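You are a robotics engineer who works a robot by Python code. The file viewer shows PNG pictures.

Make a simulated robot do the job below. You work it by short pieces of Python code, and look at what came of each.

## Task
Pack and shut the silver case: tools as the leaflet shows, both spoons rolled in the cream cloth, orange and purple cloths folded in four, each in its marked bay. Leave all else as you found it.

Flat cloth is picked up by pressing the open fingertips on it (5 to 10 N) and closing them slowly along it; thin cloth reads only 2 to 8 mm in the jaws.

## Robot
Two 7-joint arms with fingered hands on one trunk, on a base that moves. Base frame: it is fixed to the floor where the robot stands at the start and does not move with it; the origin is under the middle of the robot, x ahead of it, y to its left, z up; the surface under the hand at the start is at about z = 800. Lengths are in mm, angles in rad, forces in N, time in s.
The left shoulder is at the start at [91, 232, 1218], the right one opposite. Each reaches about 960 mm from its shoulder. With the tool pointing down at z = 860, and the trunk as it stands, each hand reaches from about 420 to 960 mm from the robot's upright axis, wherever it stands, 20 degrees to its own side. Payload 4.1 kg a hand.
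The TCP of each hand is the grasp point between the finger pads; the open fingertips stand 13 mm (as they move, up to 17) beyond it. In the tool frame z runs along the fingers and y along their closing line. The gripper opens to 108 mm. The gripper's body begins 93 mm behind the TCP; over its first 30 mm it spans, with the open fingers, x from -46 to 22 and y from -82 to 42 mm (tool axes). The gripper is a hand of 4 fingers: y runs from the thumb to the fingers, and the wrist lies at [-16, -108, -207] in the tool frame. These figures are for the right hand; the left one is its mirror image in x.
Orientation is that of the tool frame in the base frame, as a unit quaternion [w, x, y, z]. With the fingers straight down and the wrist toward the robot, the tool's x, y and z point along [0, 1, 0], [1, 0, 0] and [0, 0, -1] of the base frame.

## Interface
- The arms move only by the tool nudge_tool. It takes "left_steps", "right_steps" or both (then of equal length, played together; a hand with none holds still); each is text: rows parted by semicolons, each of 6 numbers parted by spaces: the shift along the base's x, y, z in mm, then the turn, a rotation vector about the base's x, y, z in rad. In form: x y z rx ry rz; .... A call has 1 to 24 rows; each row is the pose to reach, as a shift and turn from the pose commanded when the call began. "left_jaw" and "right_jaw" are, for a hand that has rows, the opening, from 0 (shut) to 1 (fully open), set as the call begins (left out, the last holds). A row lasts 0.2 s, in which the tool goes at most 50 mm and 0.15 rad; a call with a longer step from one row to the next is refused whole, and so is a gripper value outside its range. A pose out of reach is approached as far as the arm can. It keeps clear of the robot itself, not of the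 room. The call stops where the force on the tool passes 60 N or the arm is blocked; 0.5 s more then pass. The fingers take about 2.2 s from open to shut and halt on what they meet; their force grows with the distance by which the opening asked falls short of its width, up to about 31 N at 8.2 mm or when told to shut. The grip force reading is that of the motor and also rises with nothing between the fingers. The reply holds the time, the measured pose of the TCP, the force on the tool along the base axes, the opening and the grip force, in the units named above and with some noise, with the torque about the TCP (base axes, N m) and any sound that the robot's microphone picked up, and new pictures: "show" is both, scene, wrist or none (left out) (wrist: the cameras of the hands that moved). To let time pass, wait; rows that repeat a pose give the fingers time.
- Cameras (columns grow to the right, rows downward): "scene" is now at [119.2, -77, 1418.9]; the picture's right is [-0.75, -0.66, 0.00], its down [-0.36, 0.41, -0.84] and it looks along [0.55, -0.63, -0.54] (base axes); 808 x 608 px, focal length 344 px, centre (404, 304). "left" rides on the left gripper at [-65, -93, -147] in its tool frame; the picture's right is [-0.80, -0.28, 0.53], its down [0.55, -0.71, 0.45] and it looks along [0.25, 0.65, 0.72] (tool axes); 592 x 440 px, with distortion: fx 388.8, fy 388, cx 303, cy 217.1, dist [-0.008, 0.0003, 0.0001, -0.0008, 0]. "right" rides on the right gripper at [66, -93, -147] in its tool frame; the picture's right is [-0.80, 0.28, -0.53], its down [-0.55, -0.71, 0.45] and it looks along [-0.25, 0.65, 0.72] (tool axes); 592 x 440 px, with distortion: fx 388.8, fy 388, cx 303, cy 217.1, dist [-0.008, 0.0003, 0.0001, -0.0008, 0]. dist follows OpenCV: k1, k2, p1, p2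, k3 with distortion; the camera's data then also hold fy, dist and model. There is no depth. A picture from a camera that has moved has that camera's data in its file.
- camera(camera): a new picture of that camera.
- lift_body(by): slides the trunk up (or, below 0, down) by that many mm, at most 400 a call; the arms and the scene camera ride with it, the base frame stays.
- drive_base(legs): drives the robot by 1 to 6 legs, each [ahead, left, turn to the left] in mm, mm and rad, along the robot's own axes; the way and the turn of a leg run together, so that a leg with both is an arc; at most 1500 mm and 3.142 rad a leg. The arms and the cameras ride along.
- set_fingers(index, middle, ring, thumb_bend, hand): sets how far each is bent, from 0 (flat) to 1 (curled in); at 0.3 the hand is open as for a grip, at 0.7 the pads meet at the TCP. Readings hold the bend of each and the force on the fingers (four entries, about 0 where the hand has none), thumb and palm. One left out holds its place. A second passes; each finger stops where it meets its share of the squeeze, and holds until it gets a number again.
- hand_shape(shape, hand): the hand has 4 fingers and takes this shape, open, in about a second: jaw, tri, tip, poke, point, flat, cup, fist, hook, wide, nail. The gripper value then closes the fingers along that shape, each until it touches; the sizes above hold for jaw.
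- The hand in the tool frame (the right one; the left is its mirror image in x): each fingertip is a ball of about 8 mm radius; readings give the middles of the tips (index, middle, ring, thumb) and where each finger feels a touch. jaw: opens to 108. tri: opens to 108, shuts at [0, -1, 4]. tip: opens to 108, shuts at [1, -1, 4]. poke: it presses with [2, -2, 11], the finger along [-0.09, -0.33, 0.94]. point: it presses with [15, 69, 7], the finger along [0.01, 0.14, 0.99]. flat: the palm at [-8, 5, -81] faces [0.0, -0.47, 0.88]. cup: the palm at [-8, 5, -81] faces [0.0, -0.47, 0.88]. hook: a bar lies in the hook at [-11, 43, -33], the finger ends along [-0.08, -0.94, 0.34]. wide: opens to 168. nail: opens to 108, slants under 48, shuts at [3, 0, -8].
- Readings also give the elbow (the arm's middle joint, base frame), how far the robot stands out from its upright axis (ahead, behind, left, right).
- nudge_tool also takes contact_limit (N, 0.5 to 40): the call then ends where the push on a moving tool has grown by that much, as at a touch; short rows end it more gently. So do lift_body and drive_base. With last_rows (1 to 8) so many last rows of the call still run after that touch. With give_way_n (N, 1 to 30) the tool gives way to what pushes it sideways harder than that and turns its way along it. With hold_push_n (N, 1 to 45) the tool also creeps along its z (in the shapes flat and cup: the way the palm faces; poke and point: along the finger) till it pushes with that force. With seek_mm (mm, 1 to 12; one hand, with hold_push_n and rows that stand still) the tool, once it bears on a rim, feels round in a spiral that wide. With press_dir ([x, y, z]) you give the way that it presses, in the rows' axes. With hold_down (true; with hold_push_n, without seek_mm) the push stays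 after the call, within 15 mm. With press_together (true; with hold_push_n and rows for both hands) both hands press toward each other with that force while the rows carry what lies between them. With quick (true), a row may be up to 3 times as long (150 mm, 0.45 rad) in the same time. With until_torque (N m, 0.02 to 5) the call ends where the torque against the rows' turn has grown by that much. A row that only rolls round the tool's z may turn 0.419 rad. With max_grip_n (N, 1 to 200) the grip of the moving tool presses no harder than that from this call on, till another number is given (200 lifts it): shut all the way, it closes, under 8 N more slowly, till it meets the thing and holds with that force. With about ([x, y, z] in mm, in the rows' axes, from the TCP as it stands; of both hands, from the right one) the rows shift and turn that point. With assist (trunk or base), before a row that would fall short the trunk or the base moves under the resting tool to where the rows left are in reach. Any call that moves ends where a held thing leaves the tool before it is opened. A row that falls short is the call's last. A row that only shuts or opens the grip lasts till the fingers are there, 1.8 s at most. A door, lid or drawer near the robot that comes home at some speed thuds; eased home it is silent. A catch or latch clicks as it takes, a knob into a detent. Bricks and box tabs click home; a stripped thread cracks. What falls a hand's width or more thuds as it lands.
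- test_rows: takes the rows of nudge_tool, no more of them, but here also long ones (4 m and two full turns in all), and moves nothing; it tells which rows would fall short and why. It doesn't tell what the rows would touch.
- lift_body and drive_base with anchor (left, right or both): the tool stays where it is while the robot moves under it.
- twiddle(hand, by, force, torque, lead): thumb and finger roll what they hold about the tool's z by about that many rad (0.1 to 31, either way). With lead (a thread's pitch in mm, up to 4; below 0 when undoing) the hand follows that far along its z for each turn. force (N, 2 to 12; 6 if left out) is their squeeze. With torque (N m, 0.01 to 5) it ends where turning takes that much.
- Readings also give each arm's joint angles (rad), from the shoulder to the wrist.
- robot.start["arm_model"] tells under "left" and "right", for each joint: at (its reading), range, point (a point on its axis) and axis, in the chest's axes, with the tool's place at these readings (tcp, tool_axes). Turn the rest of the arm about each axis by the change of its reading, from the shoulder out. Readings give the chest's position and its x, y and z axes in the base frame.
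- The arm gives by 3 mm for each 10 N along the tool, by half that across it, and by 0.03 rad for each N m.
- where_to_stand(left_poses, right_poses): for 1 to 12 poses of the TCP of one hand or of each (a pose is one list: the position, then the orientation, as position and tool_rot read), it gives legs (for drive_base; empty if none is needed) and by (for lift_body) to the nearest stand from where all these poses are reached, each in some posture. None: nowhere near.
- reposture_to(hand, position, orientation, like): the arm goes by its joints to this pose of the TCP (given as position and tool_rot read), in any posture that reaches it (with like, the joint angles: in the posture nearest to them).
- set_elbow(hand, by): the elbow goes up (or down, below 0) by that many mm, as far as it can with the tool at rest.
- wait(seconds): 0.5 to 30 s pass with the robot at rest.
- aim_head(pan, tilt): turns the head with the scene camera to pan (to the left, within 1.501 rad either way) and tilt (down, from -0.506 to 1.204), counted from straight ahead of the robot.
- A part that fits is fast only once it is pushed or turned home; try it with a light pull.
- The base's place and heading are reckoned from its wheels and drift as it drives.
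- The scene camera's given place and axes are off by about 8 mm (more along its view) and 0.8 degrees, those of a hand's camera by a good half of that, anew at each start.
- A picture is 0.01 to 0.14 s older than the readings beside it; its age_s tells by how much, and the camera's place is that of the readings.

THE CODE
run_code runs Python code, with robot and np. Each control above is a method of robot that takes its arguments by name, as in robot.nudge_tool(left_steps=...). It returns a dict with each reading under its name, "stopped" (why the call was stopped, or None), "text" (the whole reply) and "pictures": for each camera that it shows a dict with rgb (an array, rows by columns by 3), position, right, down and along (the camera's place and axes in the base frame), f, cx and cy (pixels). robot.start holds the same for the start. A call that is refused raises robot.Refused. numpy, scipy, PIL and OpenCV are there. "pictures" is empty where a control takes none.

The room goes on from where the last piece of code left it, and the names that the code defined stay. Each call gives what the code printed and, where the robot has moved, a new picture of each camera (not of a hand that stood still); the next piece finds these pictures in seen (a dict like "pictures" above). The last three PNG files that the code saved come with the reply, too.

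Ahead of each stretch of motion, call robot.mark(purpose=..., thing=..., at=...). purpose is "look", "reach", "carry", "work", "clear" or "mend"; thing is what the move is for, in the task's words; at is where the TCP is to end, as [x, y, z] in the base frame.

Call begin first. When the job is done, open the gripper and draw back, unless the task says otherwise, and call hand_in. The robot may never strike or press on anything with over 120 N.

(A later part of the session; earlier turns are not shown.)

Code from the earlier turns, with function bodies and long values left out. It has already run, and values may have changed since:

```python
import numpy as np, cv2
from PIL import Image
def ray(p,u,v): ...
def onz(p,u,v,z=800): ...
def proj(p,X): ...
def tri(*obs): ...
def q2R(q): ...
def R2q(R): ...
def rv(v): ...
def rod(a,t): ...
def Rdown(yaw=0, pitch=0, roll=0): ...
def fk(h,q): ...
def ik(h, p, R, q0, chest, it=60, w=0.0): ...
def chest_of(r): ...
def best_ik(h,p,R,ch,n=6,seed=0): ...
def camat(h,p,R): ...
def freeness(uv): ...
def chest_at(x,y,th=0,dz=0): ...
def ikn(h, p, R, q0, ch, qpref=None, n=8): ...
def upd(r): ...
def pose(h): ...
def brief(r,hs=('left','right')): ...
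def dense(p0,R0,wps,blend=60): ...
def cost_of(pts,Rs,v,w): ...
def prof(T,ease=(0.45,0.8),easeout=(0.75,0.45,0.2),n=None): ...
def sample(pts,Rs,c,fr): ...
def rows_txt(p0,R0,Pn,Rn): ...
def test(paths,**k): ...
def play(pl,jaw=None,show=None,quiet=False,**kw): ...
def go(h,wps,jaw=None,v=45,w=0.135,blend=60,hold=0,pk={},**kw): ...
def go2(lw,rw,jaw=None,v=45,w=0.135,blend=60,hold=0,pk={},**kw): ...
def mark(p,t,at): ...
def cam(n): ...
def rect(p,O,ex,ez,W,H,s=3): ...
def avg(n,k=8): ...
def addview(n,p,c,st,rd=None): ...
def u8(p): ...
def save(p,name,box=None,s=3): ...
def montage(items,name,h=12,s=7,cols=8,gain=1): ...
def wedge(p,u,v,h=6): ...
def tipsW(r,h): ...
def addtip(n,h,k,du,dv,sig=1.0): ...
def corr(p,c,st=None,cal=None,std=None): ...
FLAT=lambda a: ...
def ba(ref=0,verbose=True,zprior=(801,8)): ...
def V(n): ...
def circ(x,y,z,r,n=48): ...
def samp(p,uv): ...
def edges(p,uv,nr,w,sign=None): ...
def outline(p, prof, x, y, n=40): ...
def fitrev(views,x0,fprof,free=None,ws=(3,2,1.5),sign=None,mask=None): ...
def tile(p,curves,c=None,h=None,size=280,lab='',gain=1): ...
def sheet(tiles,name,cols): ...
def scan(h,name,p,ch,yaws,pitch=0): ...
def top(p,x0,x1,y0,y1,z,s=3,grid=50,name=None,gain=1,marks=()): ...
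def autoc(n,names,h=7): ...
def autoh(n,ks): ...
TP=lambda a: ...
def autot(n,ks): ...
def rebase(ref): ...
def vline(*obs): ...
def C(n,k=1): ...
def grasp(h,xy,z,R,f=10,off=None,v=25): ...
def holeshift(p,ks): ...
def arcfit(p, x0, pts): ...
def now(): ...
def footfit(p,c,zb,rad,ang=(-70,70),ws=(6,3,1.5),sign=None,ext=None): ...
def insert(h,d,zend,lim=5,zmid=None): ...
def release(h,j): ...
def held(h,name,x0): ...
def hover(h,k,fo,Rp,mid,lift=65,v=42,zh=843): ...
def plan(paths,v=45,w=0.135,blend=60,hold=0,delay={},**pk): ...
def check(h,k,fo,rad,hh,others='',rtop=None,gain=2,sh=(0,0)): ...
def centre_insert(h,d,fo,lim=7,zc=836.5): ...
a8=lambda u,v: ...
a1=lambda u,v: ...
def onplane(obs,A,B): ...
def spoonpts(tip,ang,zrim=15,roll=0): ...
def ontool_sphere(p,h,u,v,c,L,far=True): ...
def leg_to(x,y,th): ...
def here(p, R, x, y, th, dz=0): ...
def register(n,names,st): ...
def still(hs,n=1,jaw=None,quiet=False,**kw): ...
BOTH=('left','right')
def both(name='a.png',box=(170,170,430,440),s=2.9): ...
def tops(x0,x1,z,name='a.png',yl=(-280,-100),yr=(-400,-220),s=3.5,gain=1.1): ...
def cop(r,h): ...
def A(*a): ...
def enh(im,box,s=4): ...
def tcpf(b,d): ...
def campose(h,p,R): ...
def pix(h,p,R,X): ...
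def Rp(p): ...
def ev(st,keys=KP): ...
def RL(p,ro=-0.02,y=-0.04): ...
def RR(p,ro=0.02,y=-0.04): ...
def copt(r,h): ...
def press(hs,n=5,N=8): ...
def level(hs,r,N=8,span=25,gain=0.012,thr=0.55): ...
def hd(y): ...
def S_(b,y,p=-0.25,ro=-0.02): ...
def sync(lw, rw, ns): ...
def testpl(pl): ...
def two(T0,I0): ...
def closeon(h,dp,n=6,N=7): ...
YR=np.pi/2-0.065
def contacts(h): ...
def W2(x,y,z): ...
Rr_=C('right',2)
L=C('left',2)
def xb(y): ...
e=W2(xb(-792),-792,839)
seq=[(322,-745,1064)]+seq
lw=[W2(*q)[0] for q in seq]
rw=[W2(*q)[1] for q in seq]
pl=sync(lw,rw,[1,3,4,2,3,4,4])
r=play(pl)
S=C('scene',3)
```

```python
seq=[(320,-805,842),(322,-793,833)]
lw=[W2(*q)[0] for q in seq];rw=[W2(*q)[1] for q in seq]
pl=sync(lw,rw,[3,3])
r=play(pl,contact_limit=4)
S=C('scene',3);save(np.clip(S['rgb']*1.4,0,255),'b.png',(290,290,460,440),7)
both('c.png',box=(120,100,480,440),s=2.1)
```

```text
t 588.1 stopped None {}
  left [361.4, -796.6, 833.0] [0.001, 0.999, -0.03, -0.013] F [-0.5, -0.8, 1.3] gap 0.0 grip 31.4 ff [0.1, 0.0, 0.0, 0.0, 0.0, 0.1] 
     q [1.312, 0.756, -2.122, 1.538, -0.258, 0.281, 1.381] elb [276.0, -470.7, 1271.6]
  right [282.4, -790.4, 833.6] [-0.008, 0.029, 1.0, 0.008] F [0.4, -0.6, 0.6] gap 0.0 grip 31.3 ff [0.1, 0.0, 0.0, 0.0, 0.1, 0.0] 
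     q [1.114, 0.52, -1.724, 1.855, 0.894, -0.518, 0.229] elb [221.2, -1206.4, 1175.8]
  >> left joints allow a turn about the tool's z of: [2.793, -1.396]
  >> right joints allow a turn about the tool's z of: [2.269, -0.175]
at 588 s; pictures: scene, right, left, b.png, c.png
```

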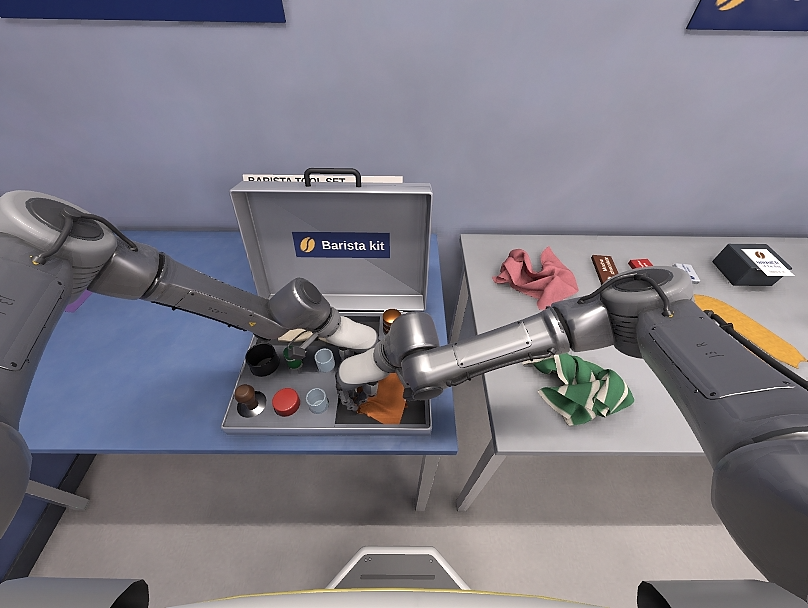

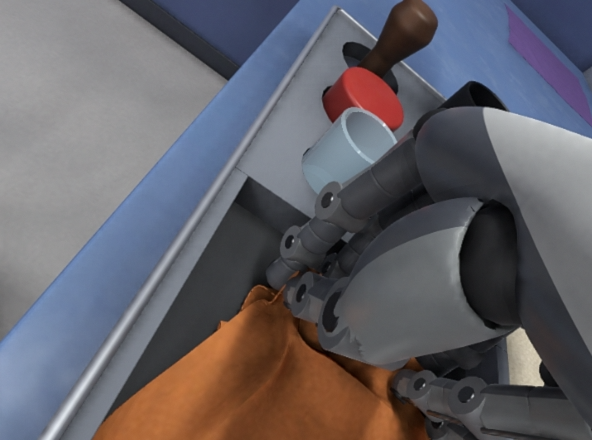

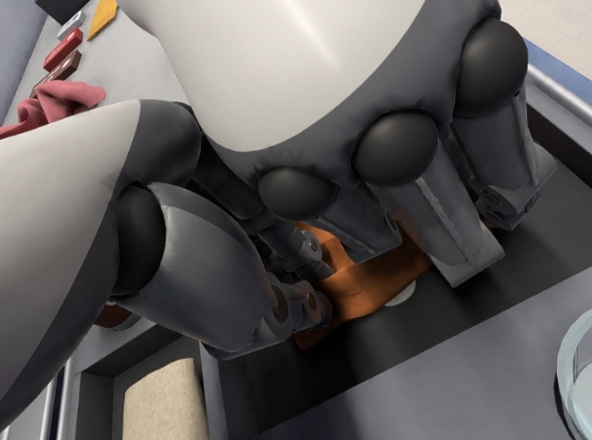

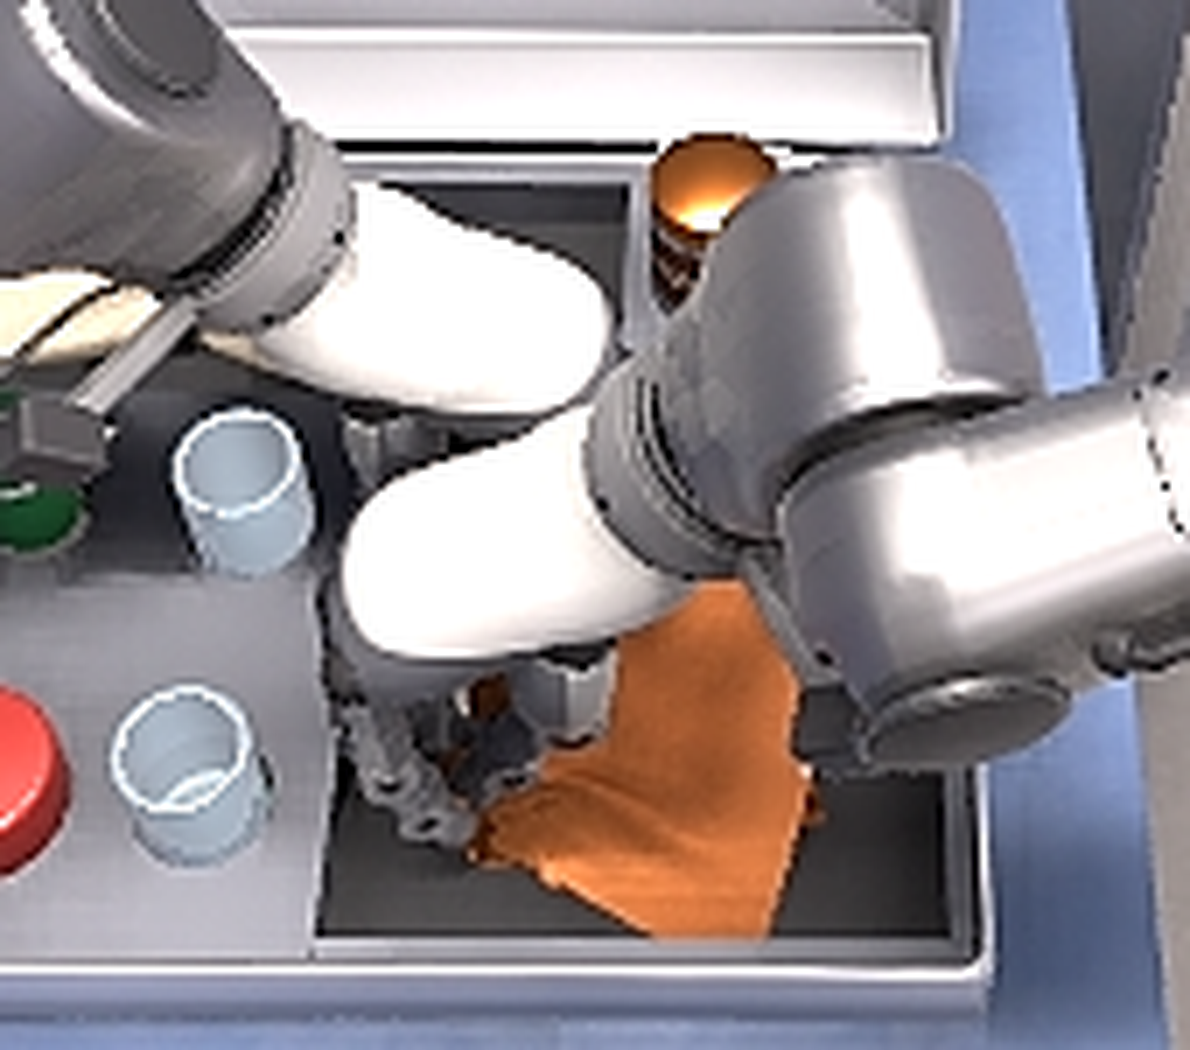

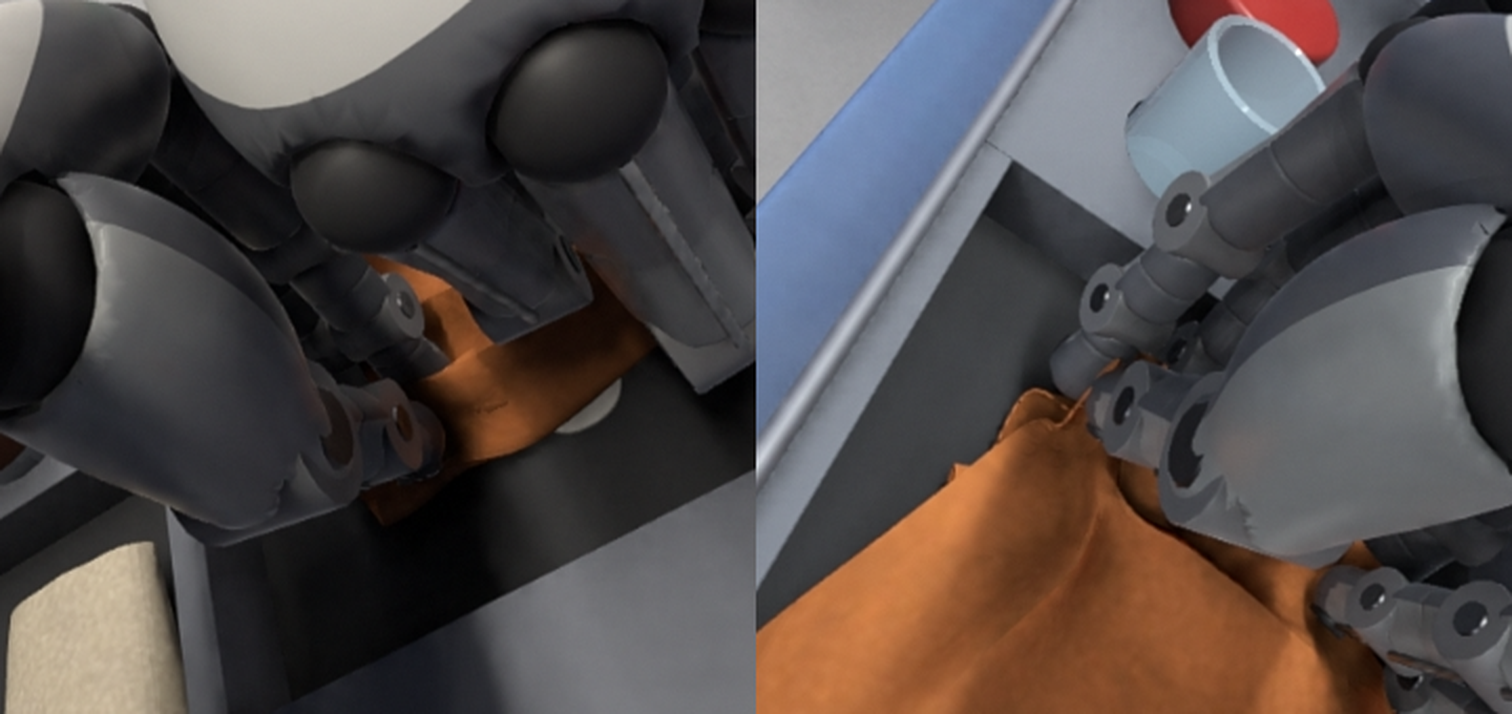

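```python
mark('clear','orange cloth',(365,-720,960))
r=still(BOTH,3,jaw=0.22,quiet=True)
pl_,Rl=pose('left');pr_,Rr=pose('right')
lw=[(pl_+[0,2,30],Rl),(pl_+[0,10,85],Rl),(A(372,-715,965),Rl)]
rw=[(pr_+[0,2,30],Rr),(pr_+[-2,-10,85],Rr),(A(270,-905,955),Rr)]
pl=sync(lw,rw,[3,2,3])
if testpl(pl): r=play(pl)
S=C('scene',5);save(np.clip(S['rgb']*1.4,0,255),'b.png',(290,290,460,440),7)
Rr_=C('right',3);save(np.clip(Rr_['rgb']*1.4,0,255),'c.png',None,2.2)
```

```text
11 rows; every row is in reach
t 592.2 stopped None {}
  left [372.1, -714.1, 964.1] [0.001, 0.999, -0.03, -0.013] F [0.1, 0.0, -0.3] gap 25.6 grip 0.1 ff [0.0, 0.0, 0.0, 0.0, 0.1, 0.0] 
     q [1.56, 1.051, -2.203, 1.737, -0.29, 0.45, 1.424] elb [240.2, -401.6, 1381.4]
  right [271.6, -906.9, 954.3] [-0.008, 0.029, 1.0, 0.008] F [0.1, -0.1, 0.0] gap 24.8 grip 0.0 ff [0.1, 0.0, 0.0, 0.1, 0.1, 0.0] 
     q [1.312, 0.92, -1.745, 2.234, 1.091, -0.494, 0.15] elb [192.1, -1320.7, 1303.5]
  >> left joints allow a turn about the tool's z of: [6.283, -2.793]
  >> right joints allow a turn about the tool's z of: [1.745, -0.175]
at 592 s; pictures: scene, right, left, b.png, c.png
```

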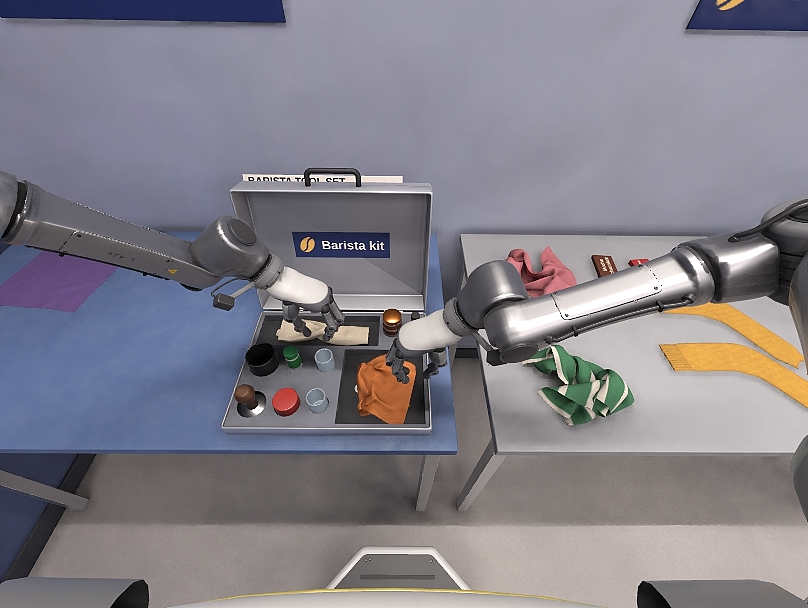

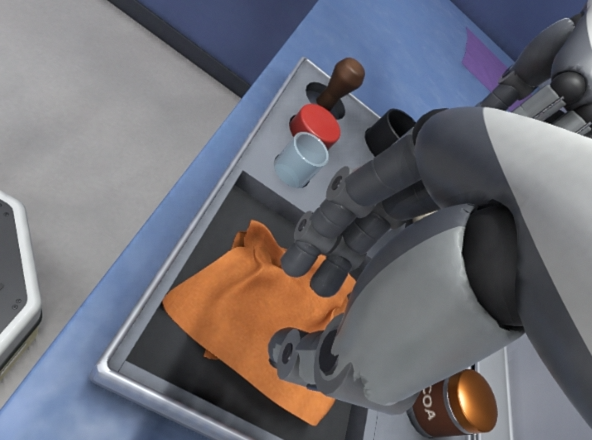

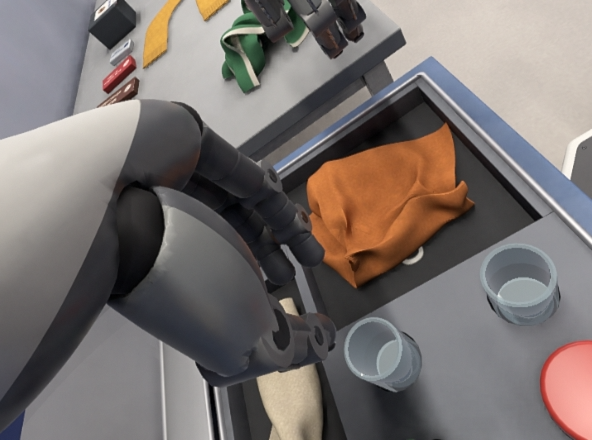

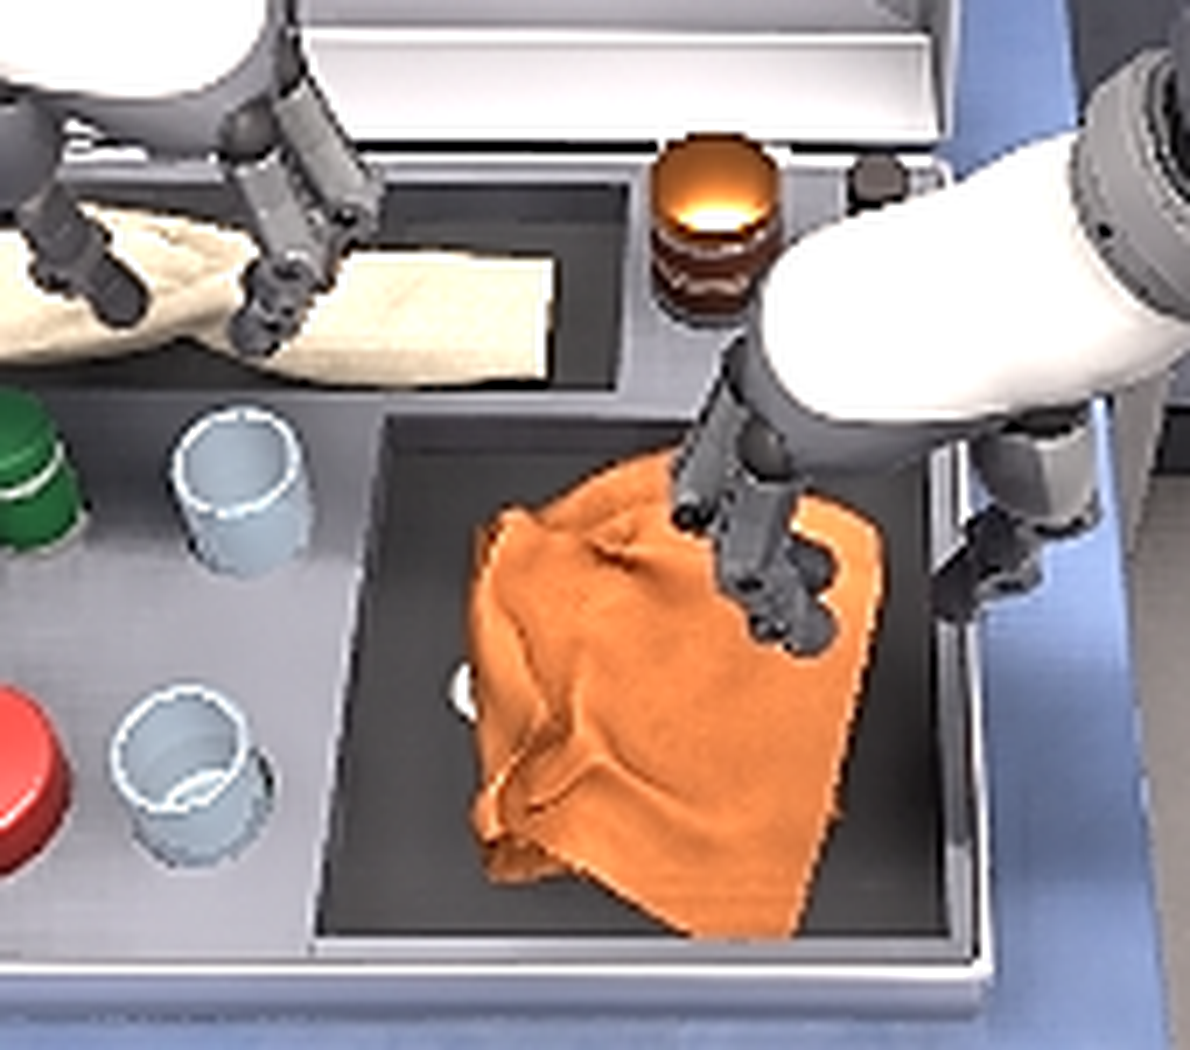

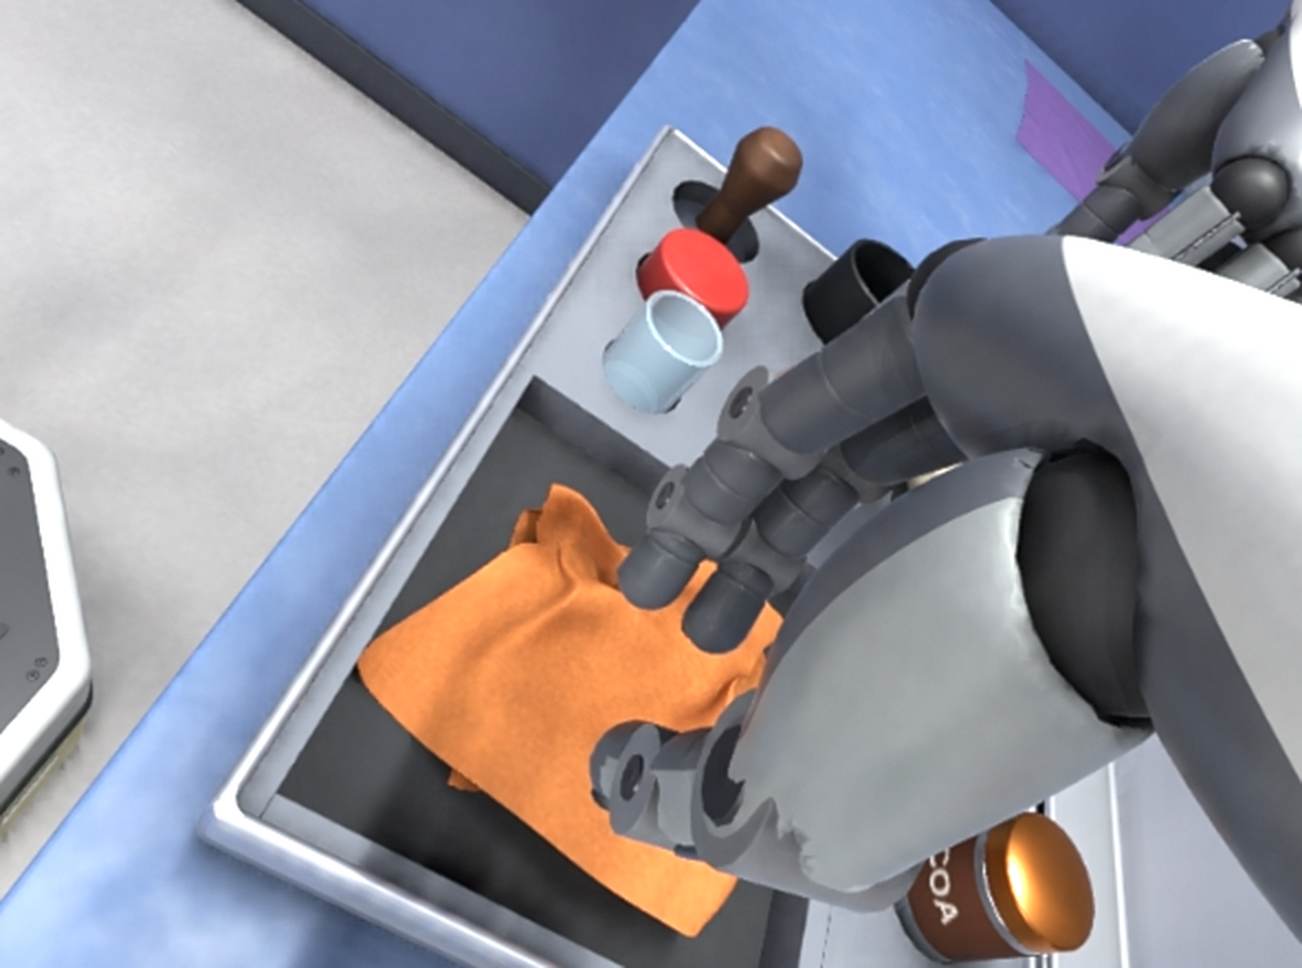

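```python
L=C('left',4);Rr_=C('right',4);S=C('scene',6)
ims=[top(p,220,430,-950,-740,813,2.5,grid=50,gain=g) for p,g in ((L,1.5),(Rr_,1.2),(S,1.3))]
Image.fromarray(np.hstack(ims)).save('a.png')
save(np.clip(L['rgb']*1.6,0,255),'b.png',(290,105,500,305),5.5)
save(np.clip(Rr_['rgb']*1.3,0,255),'c.png',(150,205,370,435),5)
```

```text
at 592 s; pictures: a.png, b.png, c.png
```

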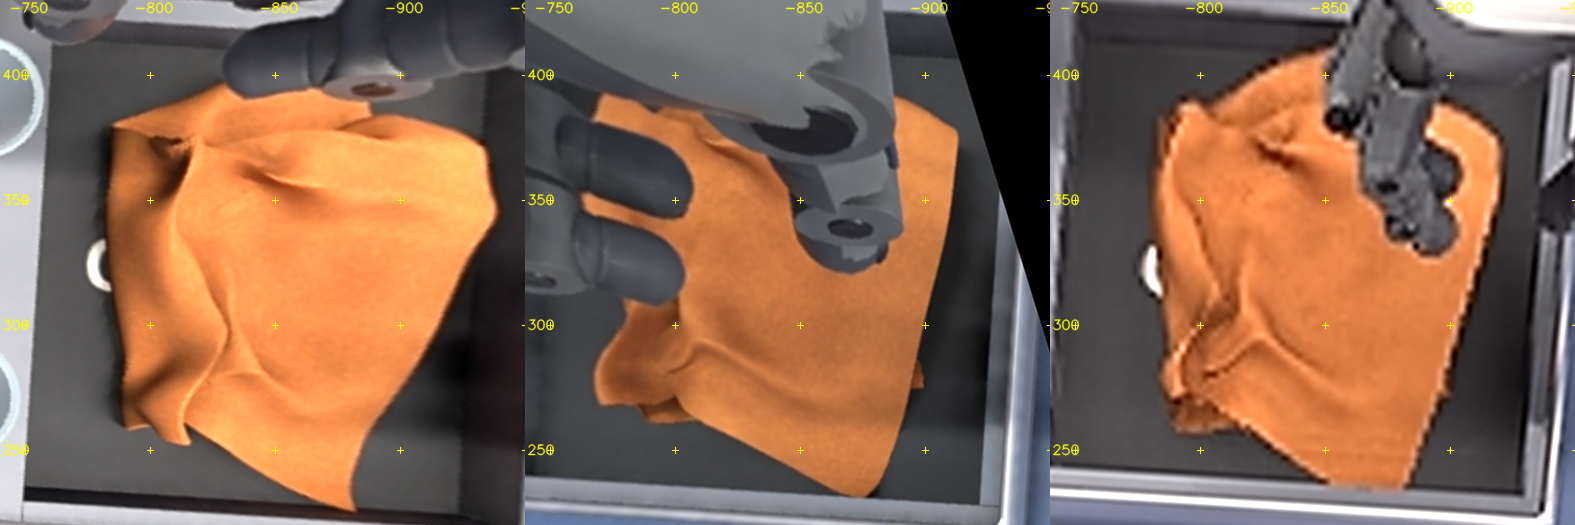

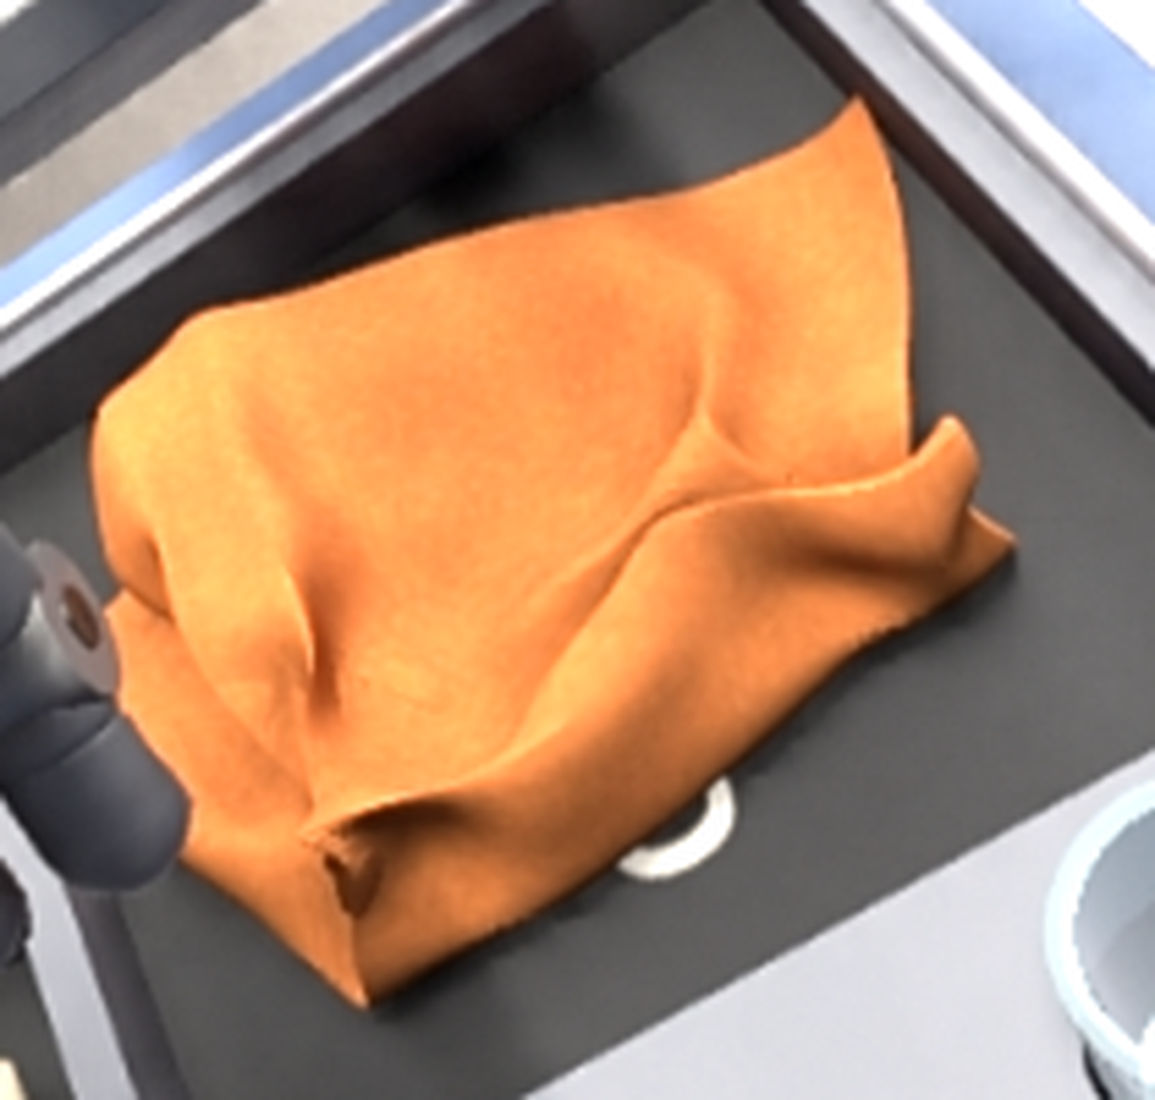

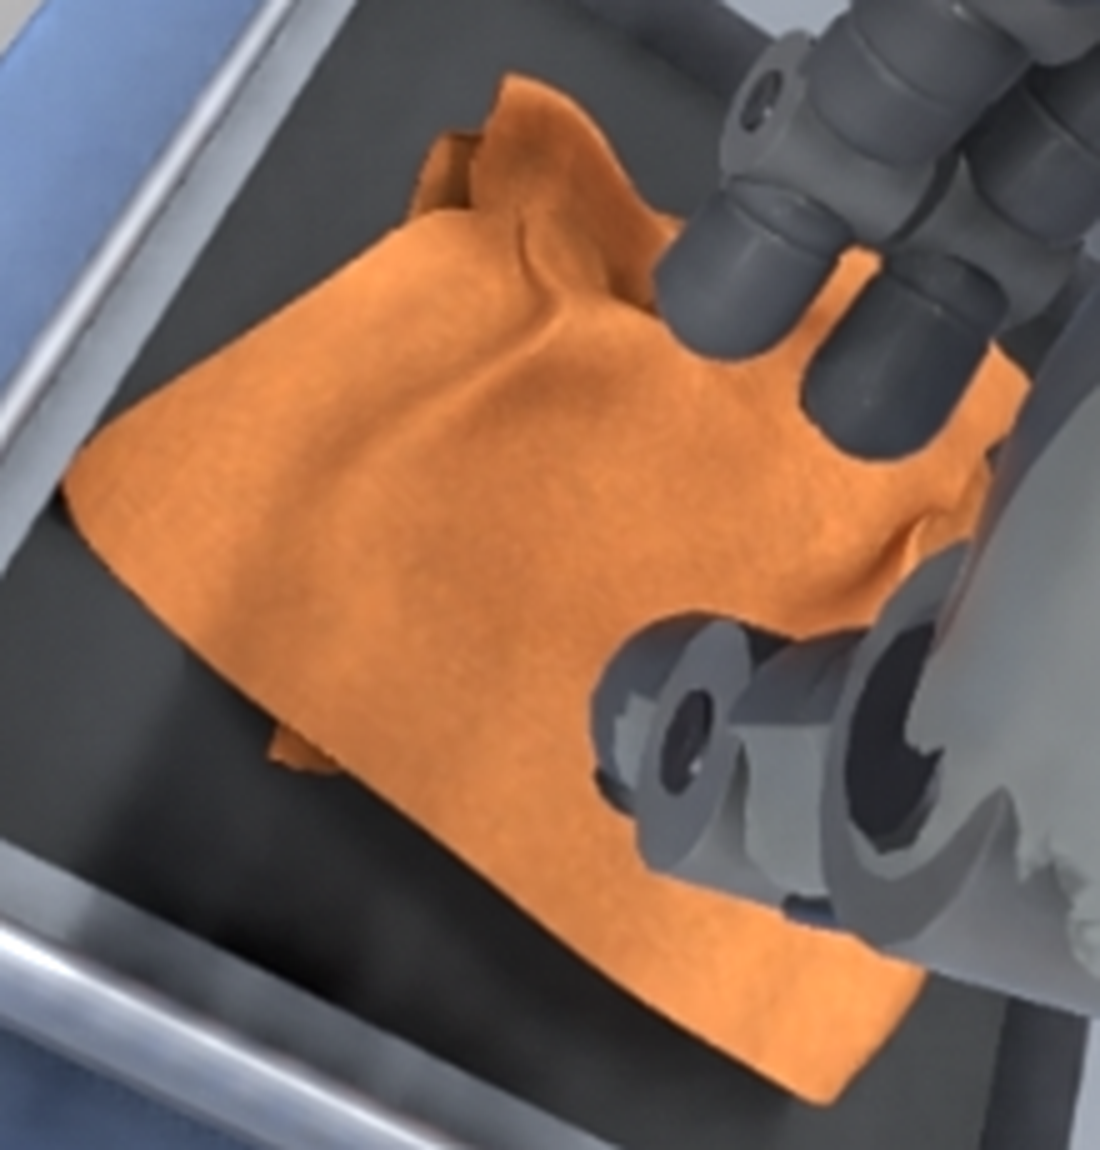

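```python
def SR(b,y=YR,p=-0.25,ro=0.02): return (tcpf(b,hd(y)),Rdown(y,p,ro))
lw=[(A(385,-620,985),Rdown(-1.3,0,-0.02)),(A(390,-540,990),Rdown(-1.0,0,-0.02))]
rw=[SR((305,-850,895),p=-0.15),SR((326,-830,838))]
pl=sync(lw,rw,[3,3])
mark('work','orange cloth (lay the folded edge flat)',SR((331,-765,821.5))[0])
if testpl(pl):
    r=play(pl,jaw={'right':0.3},quiet=True)
    r=go('right',[SR((327,-815,829)),SR((329,-792,825)),SR((331,-767,821.5))],v=9,blend=8)
    p0,R0=pose('right')
    r=go('right',[(p0+[0,-1,25],R0),(p0+[-10,-45,75],R0)],v=22,blend=12,quiet=True)
    S=C('scene',5);save(np.clip(S['rgb']*1.4,0,255),'b.png',(290,290,460,440),7)
    Rr_=C('right',3);save(np.clip(Rr_['rgb']*1.4,0,255),'c.png',None,2.2)
```

```text
9 rows; every row is in reach
t 596.9 stopped None {}
  right [328.7, -792.7, 832.6] [-0.013, 0.031, 0.992, -0.122] F [-1.5, -8.2, 5.4] gap 30.8 grip 0.1 ff [0.0, 9.3, 0.0, 0.0, 0.0, 0.1] 
     q [1.325, 0.37, -1.812, 1.679, 1.208, -0.651, 0.147] elb [259.3, -1136.3, 1229.9]
  >> right joints allow a turn about the tool's z of: [2.094, -1.571]
at 599 s; pictures: scene, right, left, b.png, c.png
```

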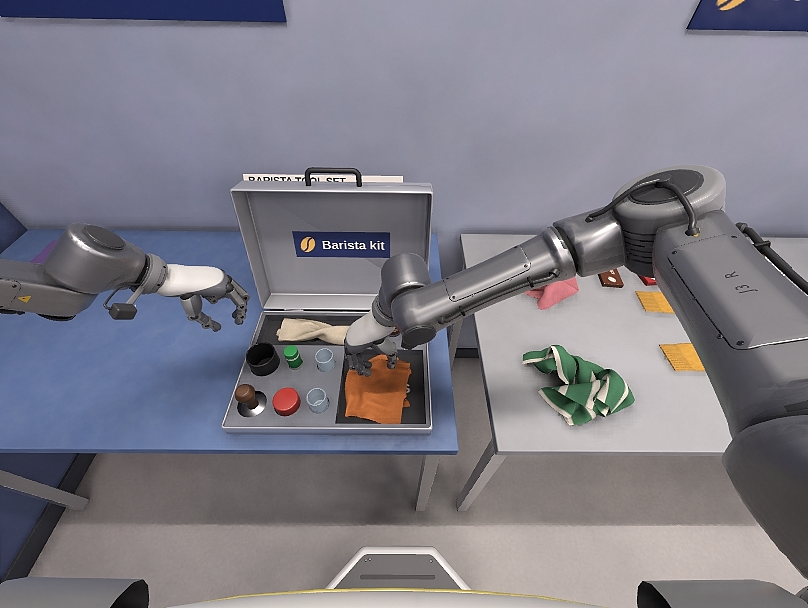

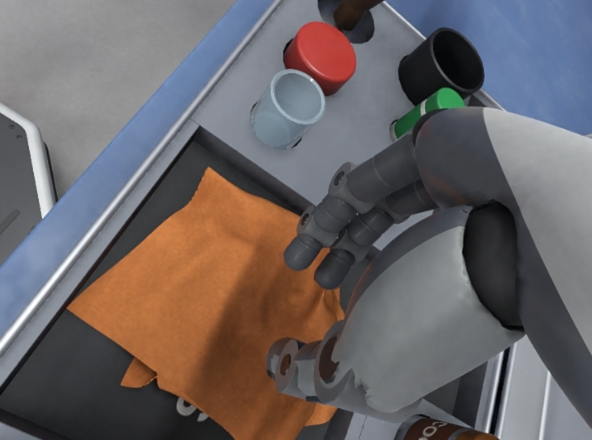

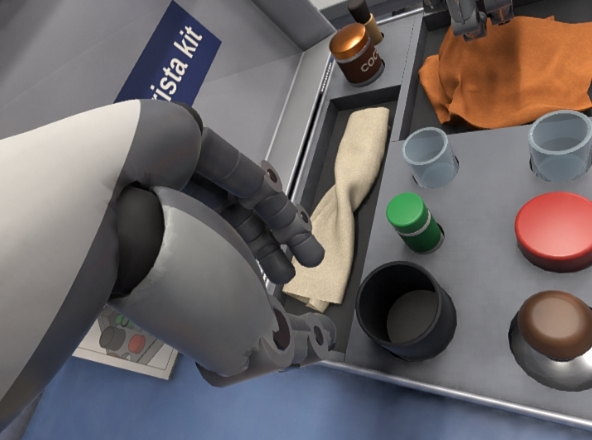

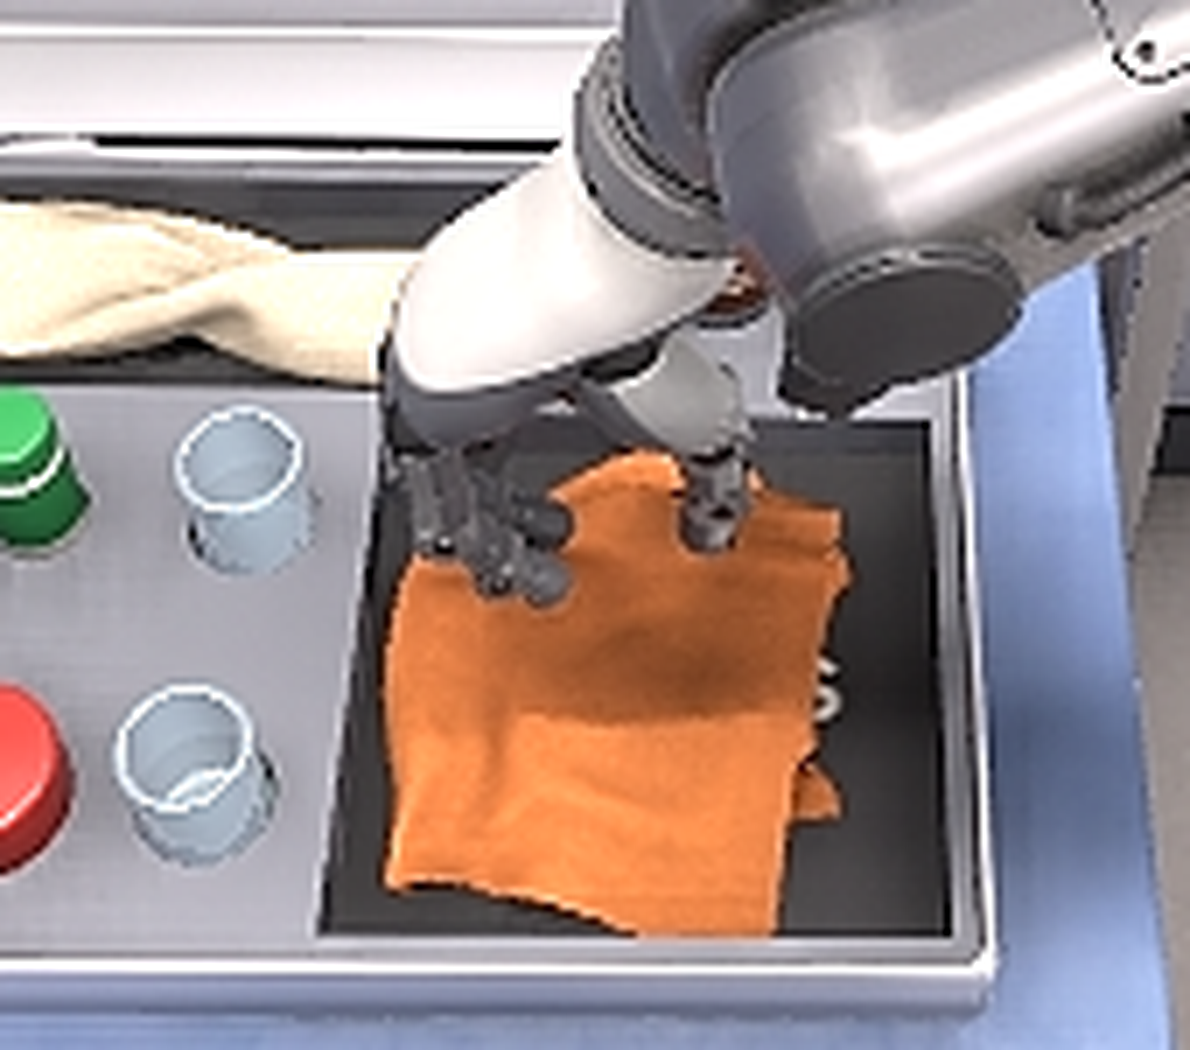

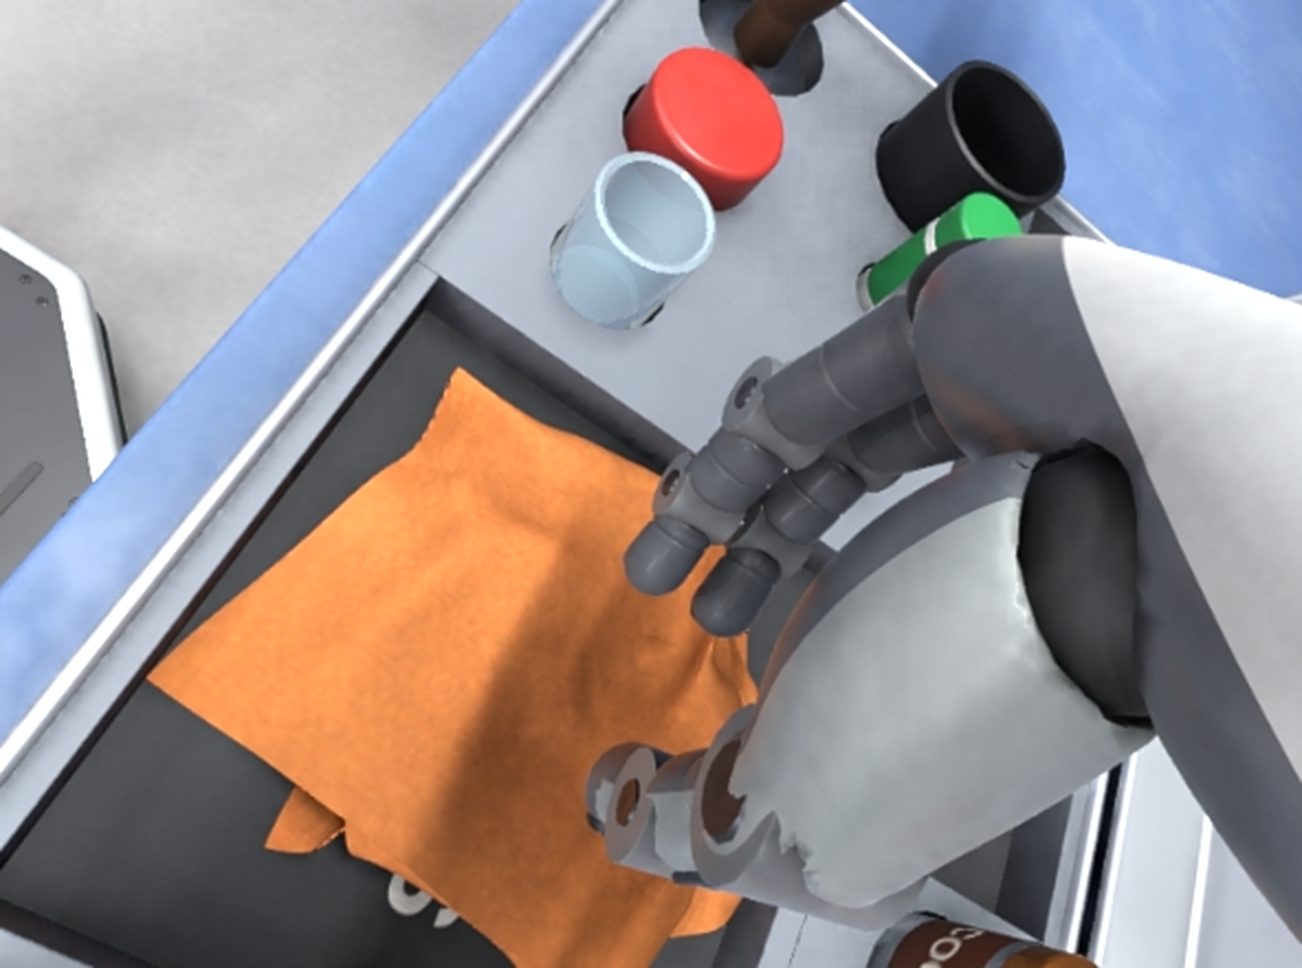

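```python
L=C('left',4);Rr_=C('right',4);S=C('scene',6)
ims=[top(p,220,430,-950,-740,813,2.5,grid=50,gain=g) for p,g in ((L,1.5),(Rr_,1.2),(S,1.3))]
Image.fromarray(np.hstack(ims)).save('a.png')
save(np.clip(L['rgb']*1.6,0,255),'b.png',(400,0,592,140),6.5)
save(np.clip(L['rgb']*1.3,0,255),'c.png',(260,90,420,330),5)
```

```text
at 599 s; pictures: a.png, b.png, c.png
```

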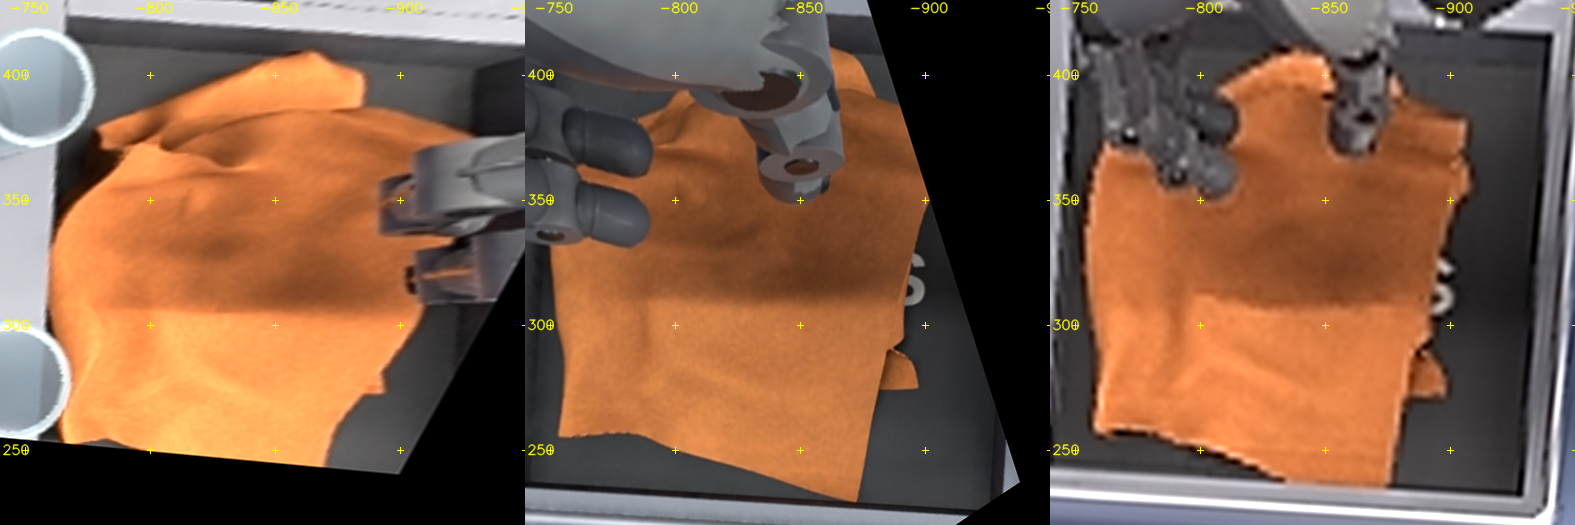

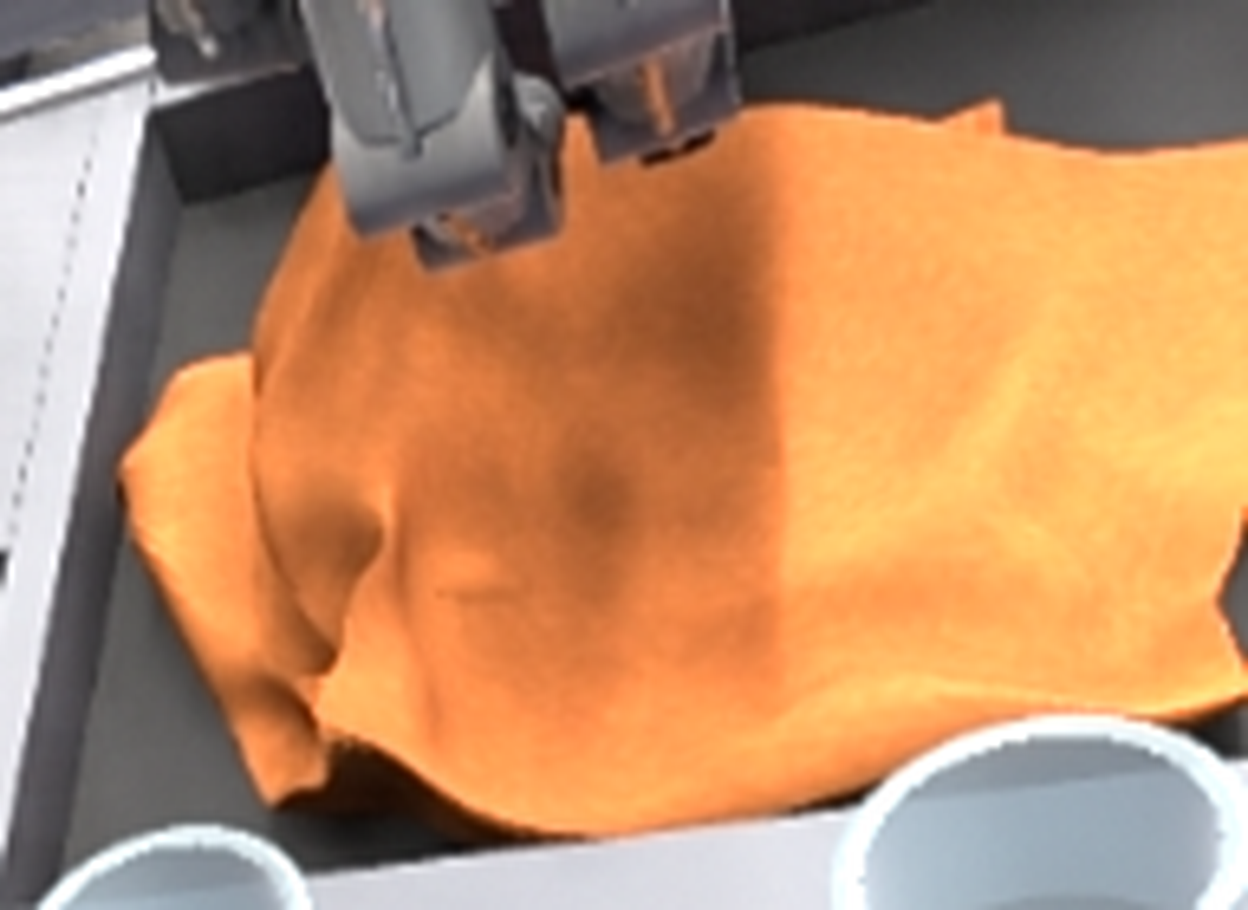

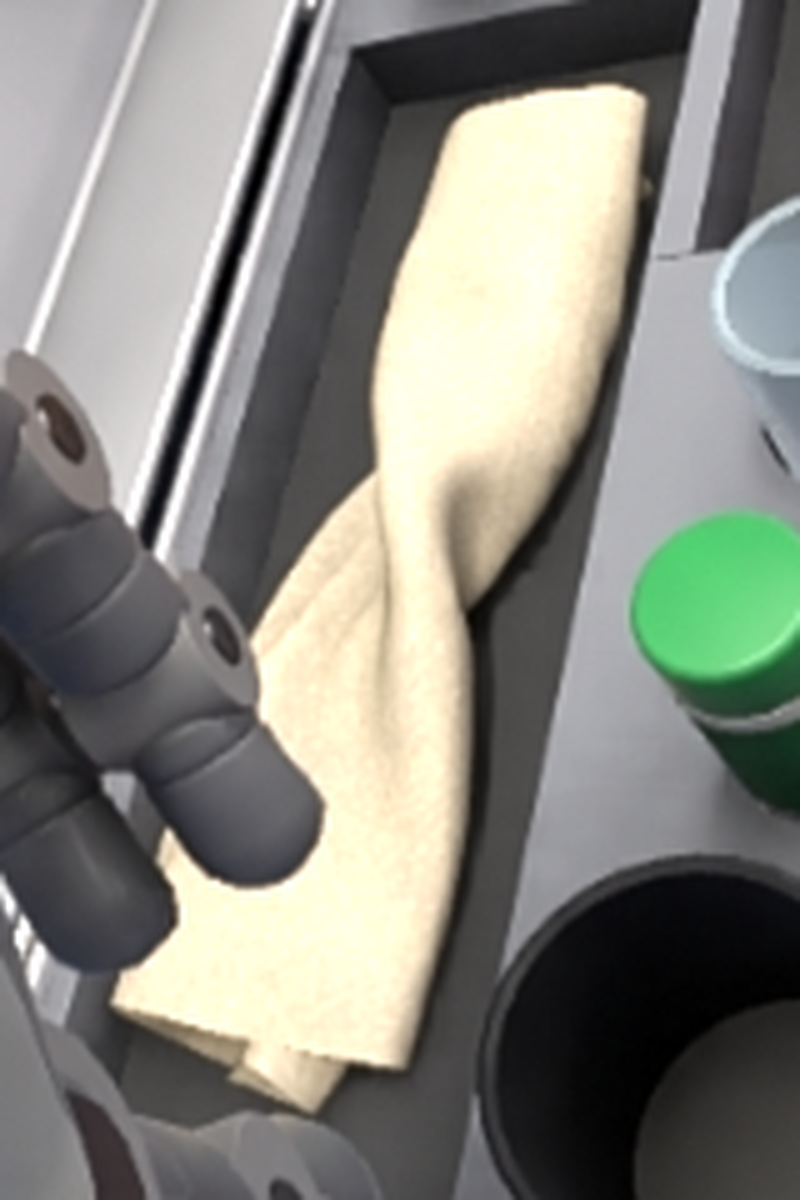

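```python
Rf=Rdown(YR,-0.25,-0.2)
idx=A(9,12.5,4)   # index ball at opening 0.08
def TF(b): return (A(*b)-Rf@idx,Rf)
mark('work','orange cloth (line up the lower flap)',TF((250,-890,816.5))[0])
wps=[TF((284,-892,850)),TF((281,-892,822))]
t=test({'right':wps+[TF((250,-890,816.5))]},v=22)
r=go('right',wps,jaw=0.08,v=22,blend=15);print(r['right_fingertips'],np.round(contacts('right'),1))
Rr_=C('right',3)
a=top(Rr_,220,340,-950,-830,810,6,grid=20,gain=1.3,marks=[(c[0],c[1],1.5) for c in contacts('right')],name='a.png')
```

```text
9 rows; every row is in reach
t 600.7 stopped None {}
  right [287.6, -903.1, 830.7] [0.092, 0.045, 0.987, -0.127] F [0.2, -0.2, 0.4] gap 8.6 grip 0.1 ff [0.0, 0.0, 0.1, 0.0, 0.0, 0.0] 
     q [1.141, 0.672, -1.843, 2.025, 0.572, -0.771, 0.401] elb [206.9, -1263.0, 1203.8]
  >> right joints allow a turn about the tool's z of: [2.443, -0.524]
[[10.0, 11.5, 4.9], [-9.9, 10.8, 3.9], [-27.2, -6.8, -60.0], [0.3, -12.0, 2.6]] [[ 279.9 -892.6  821.3]
 [ 299.2 -894.3  826.3]
 [ 286.4 -915.3  831.1]]
at 601 s; pictures: scene, right, a.png
```

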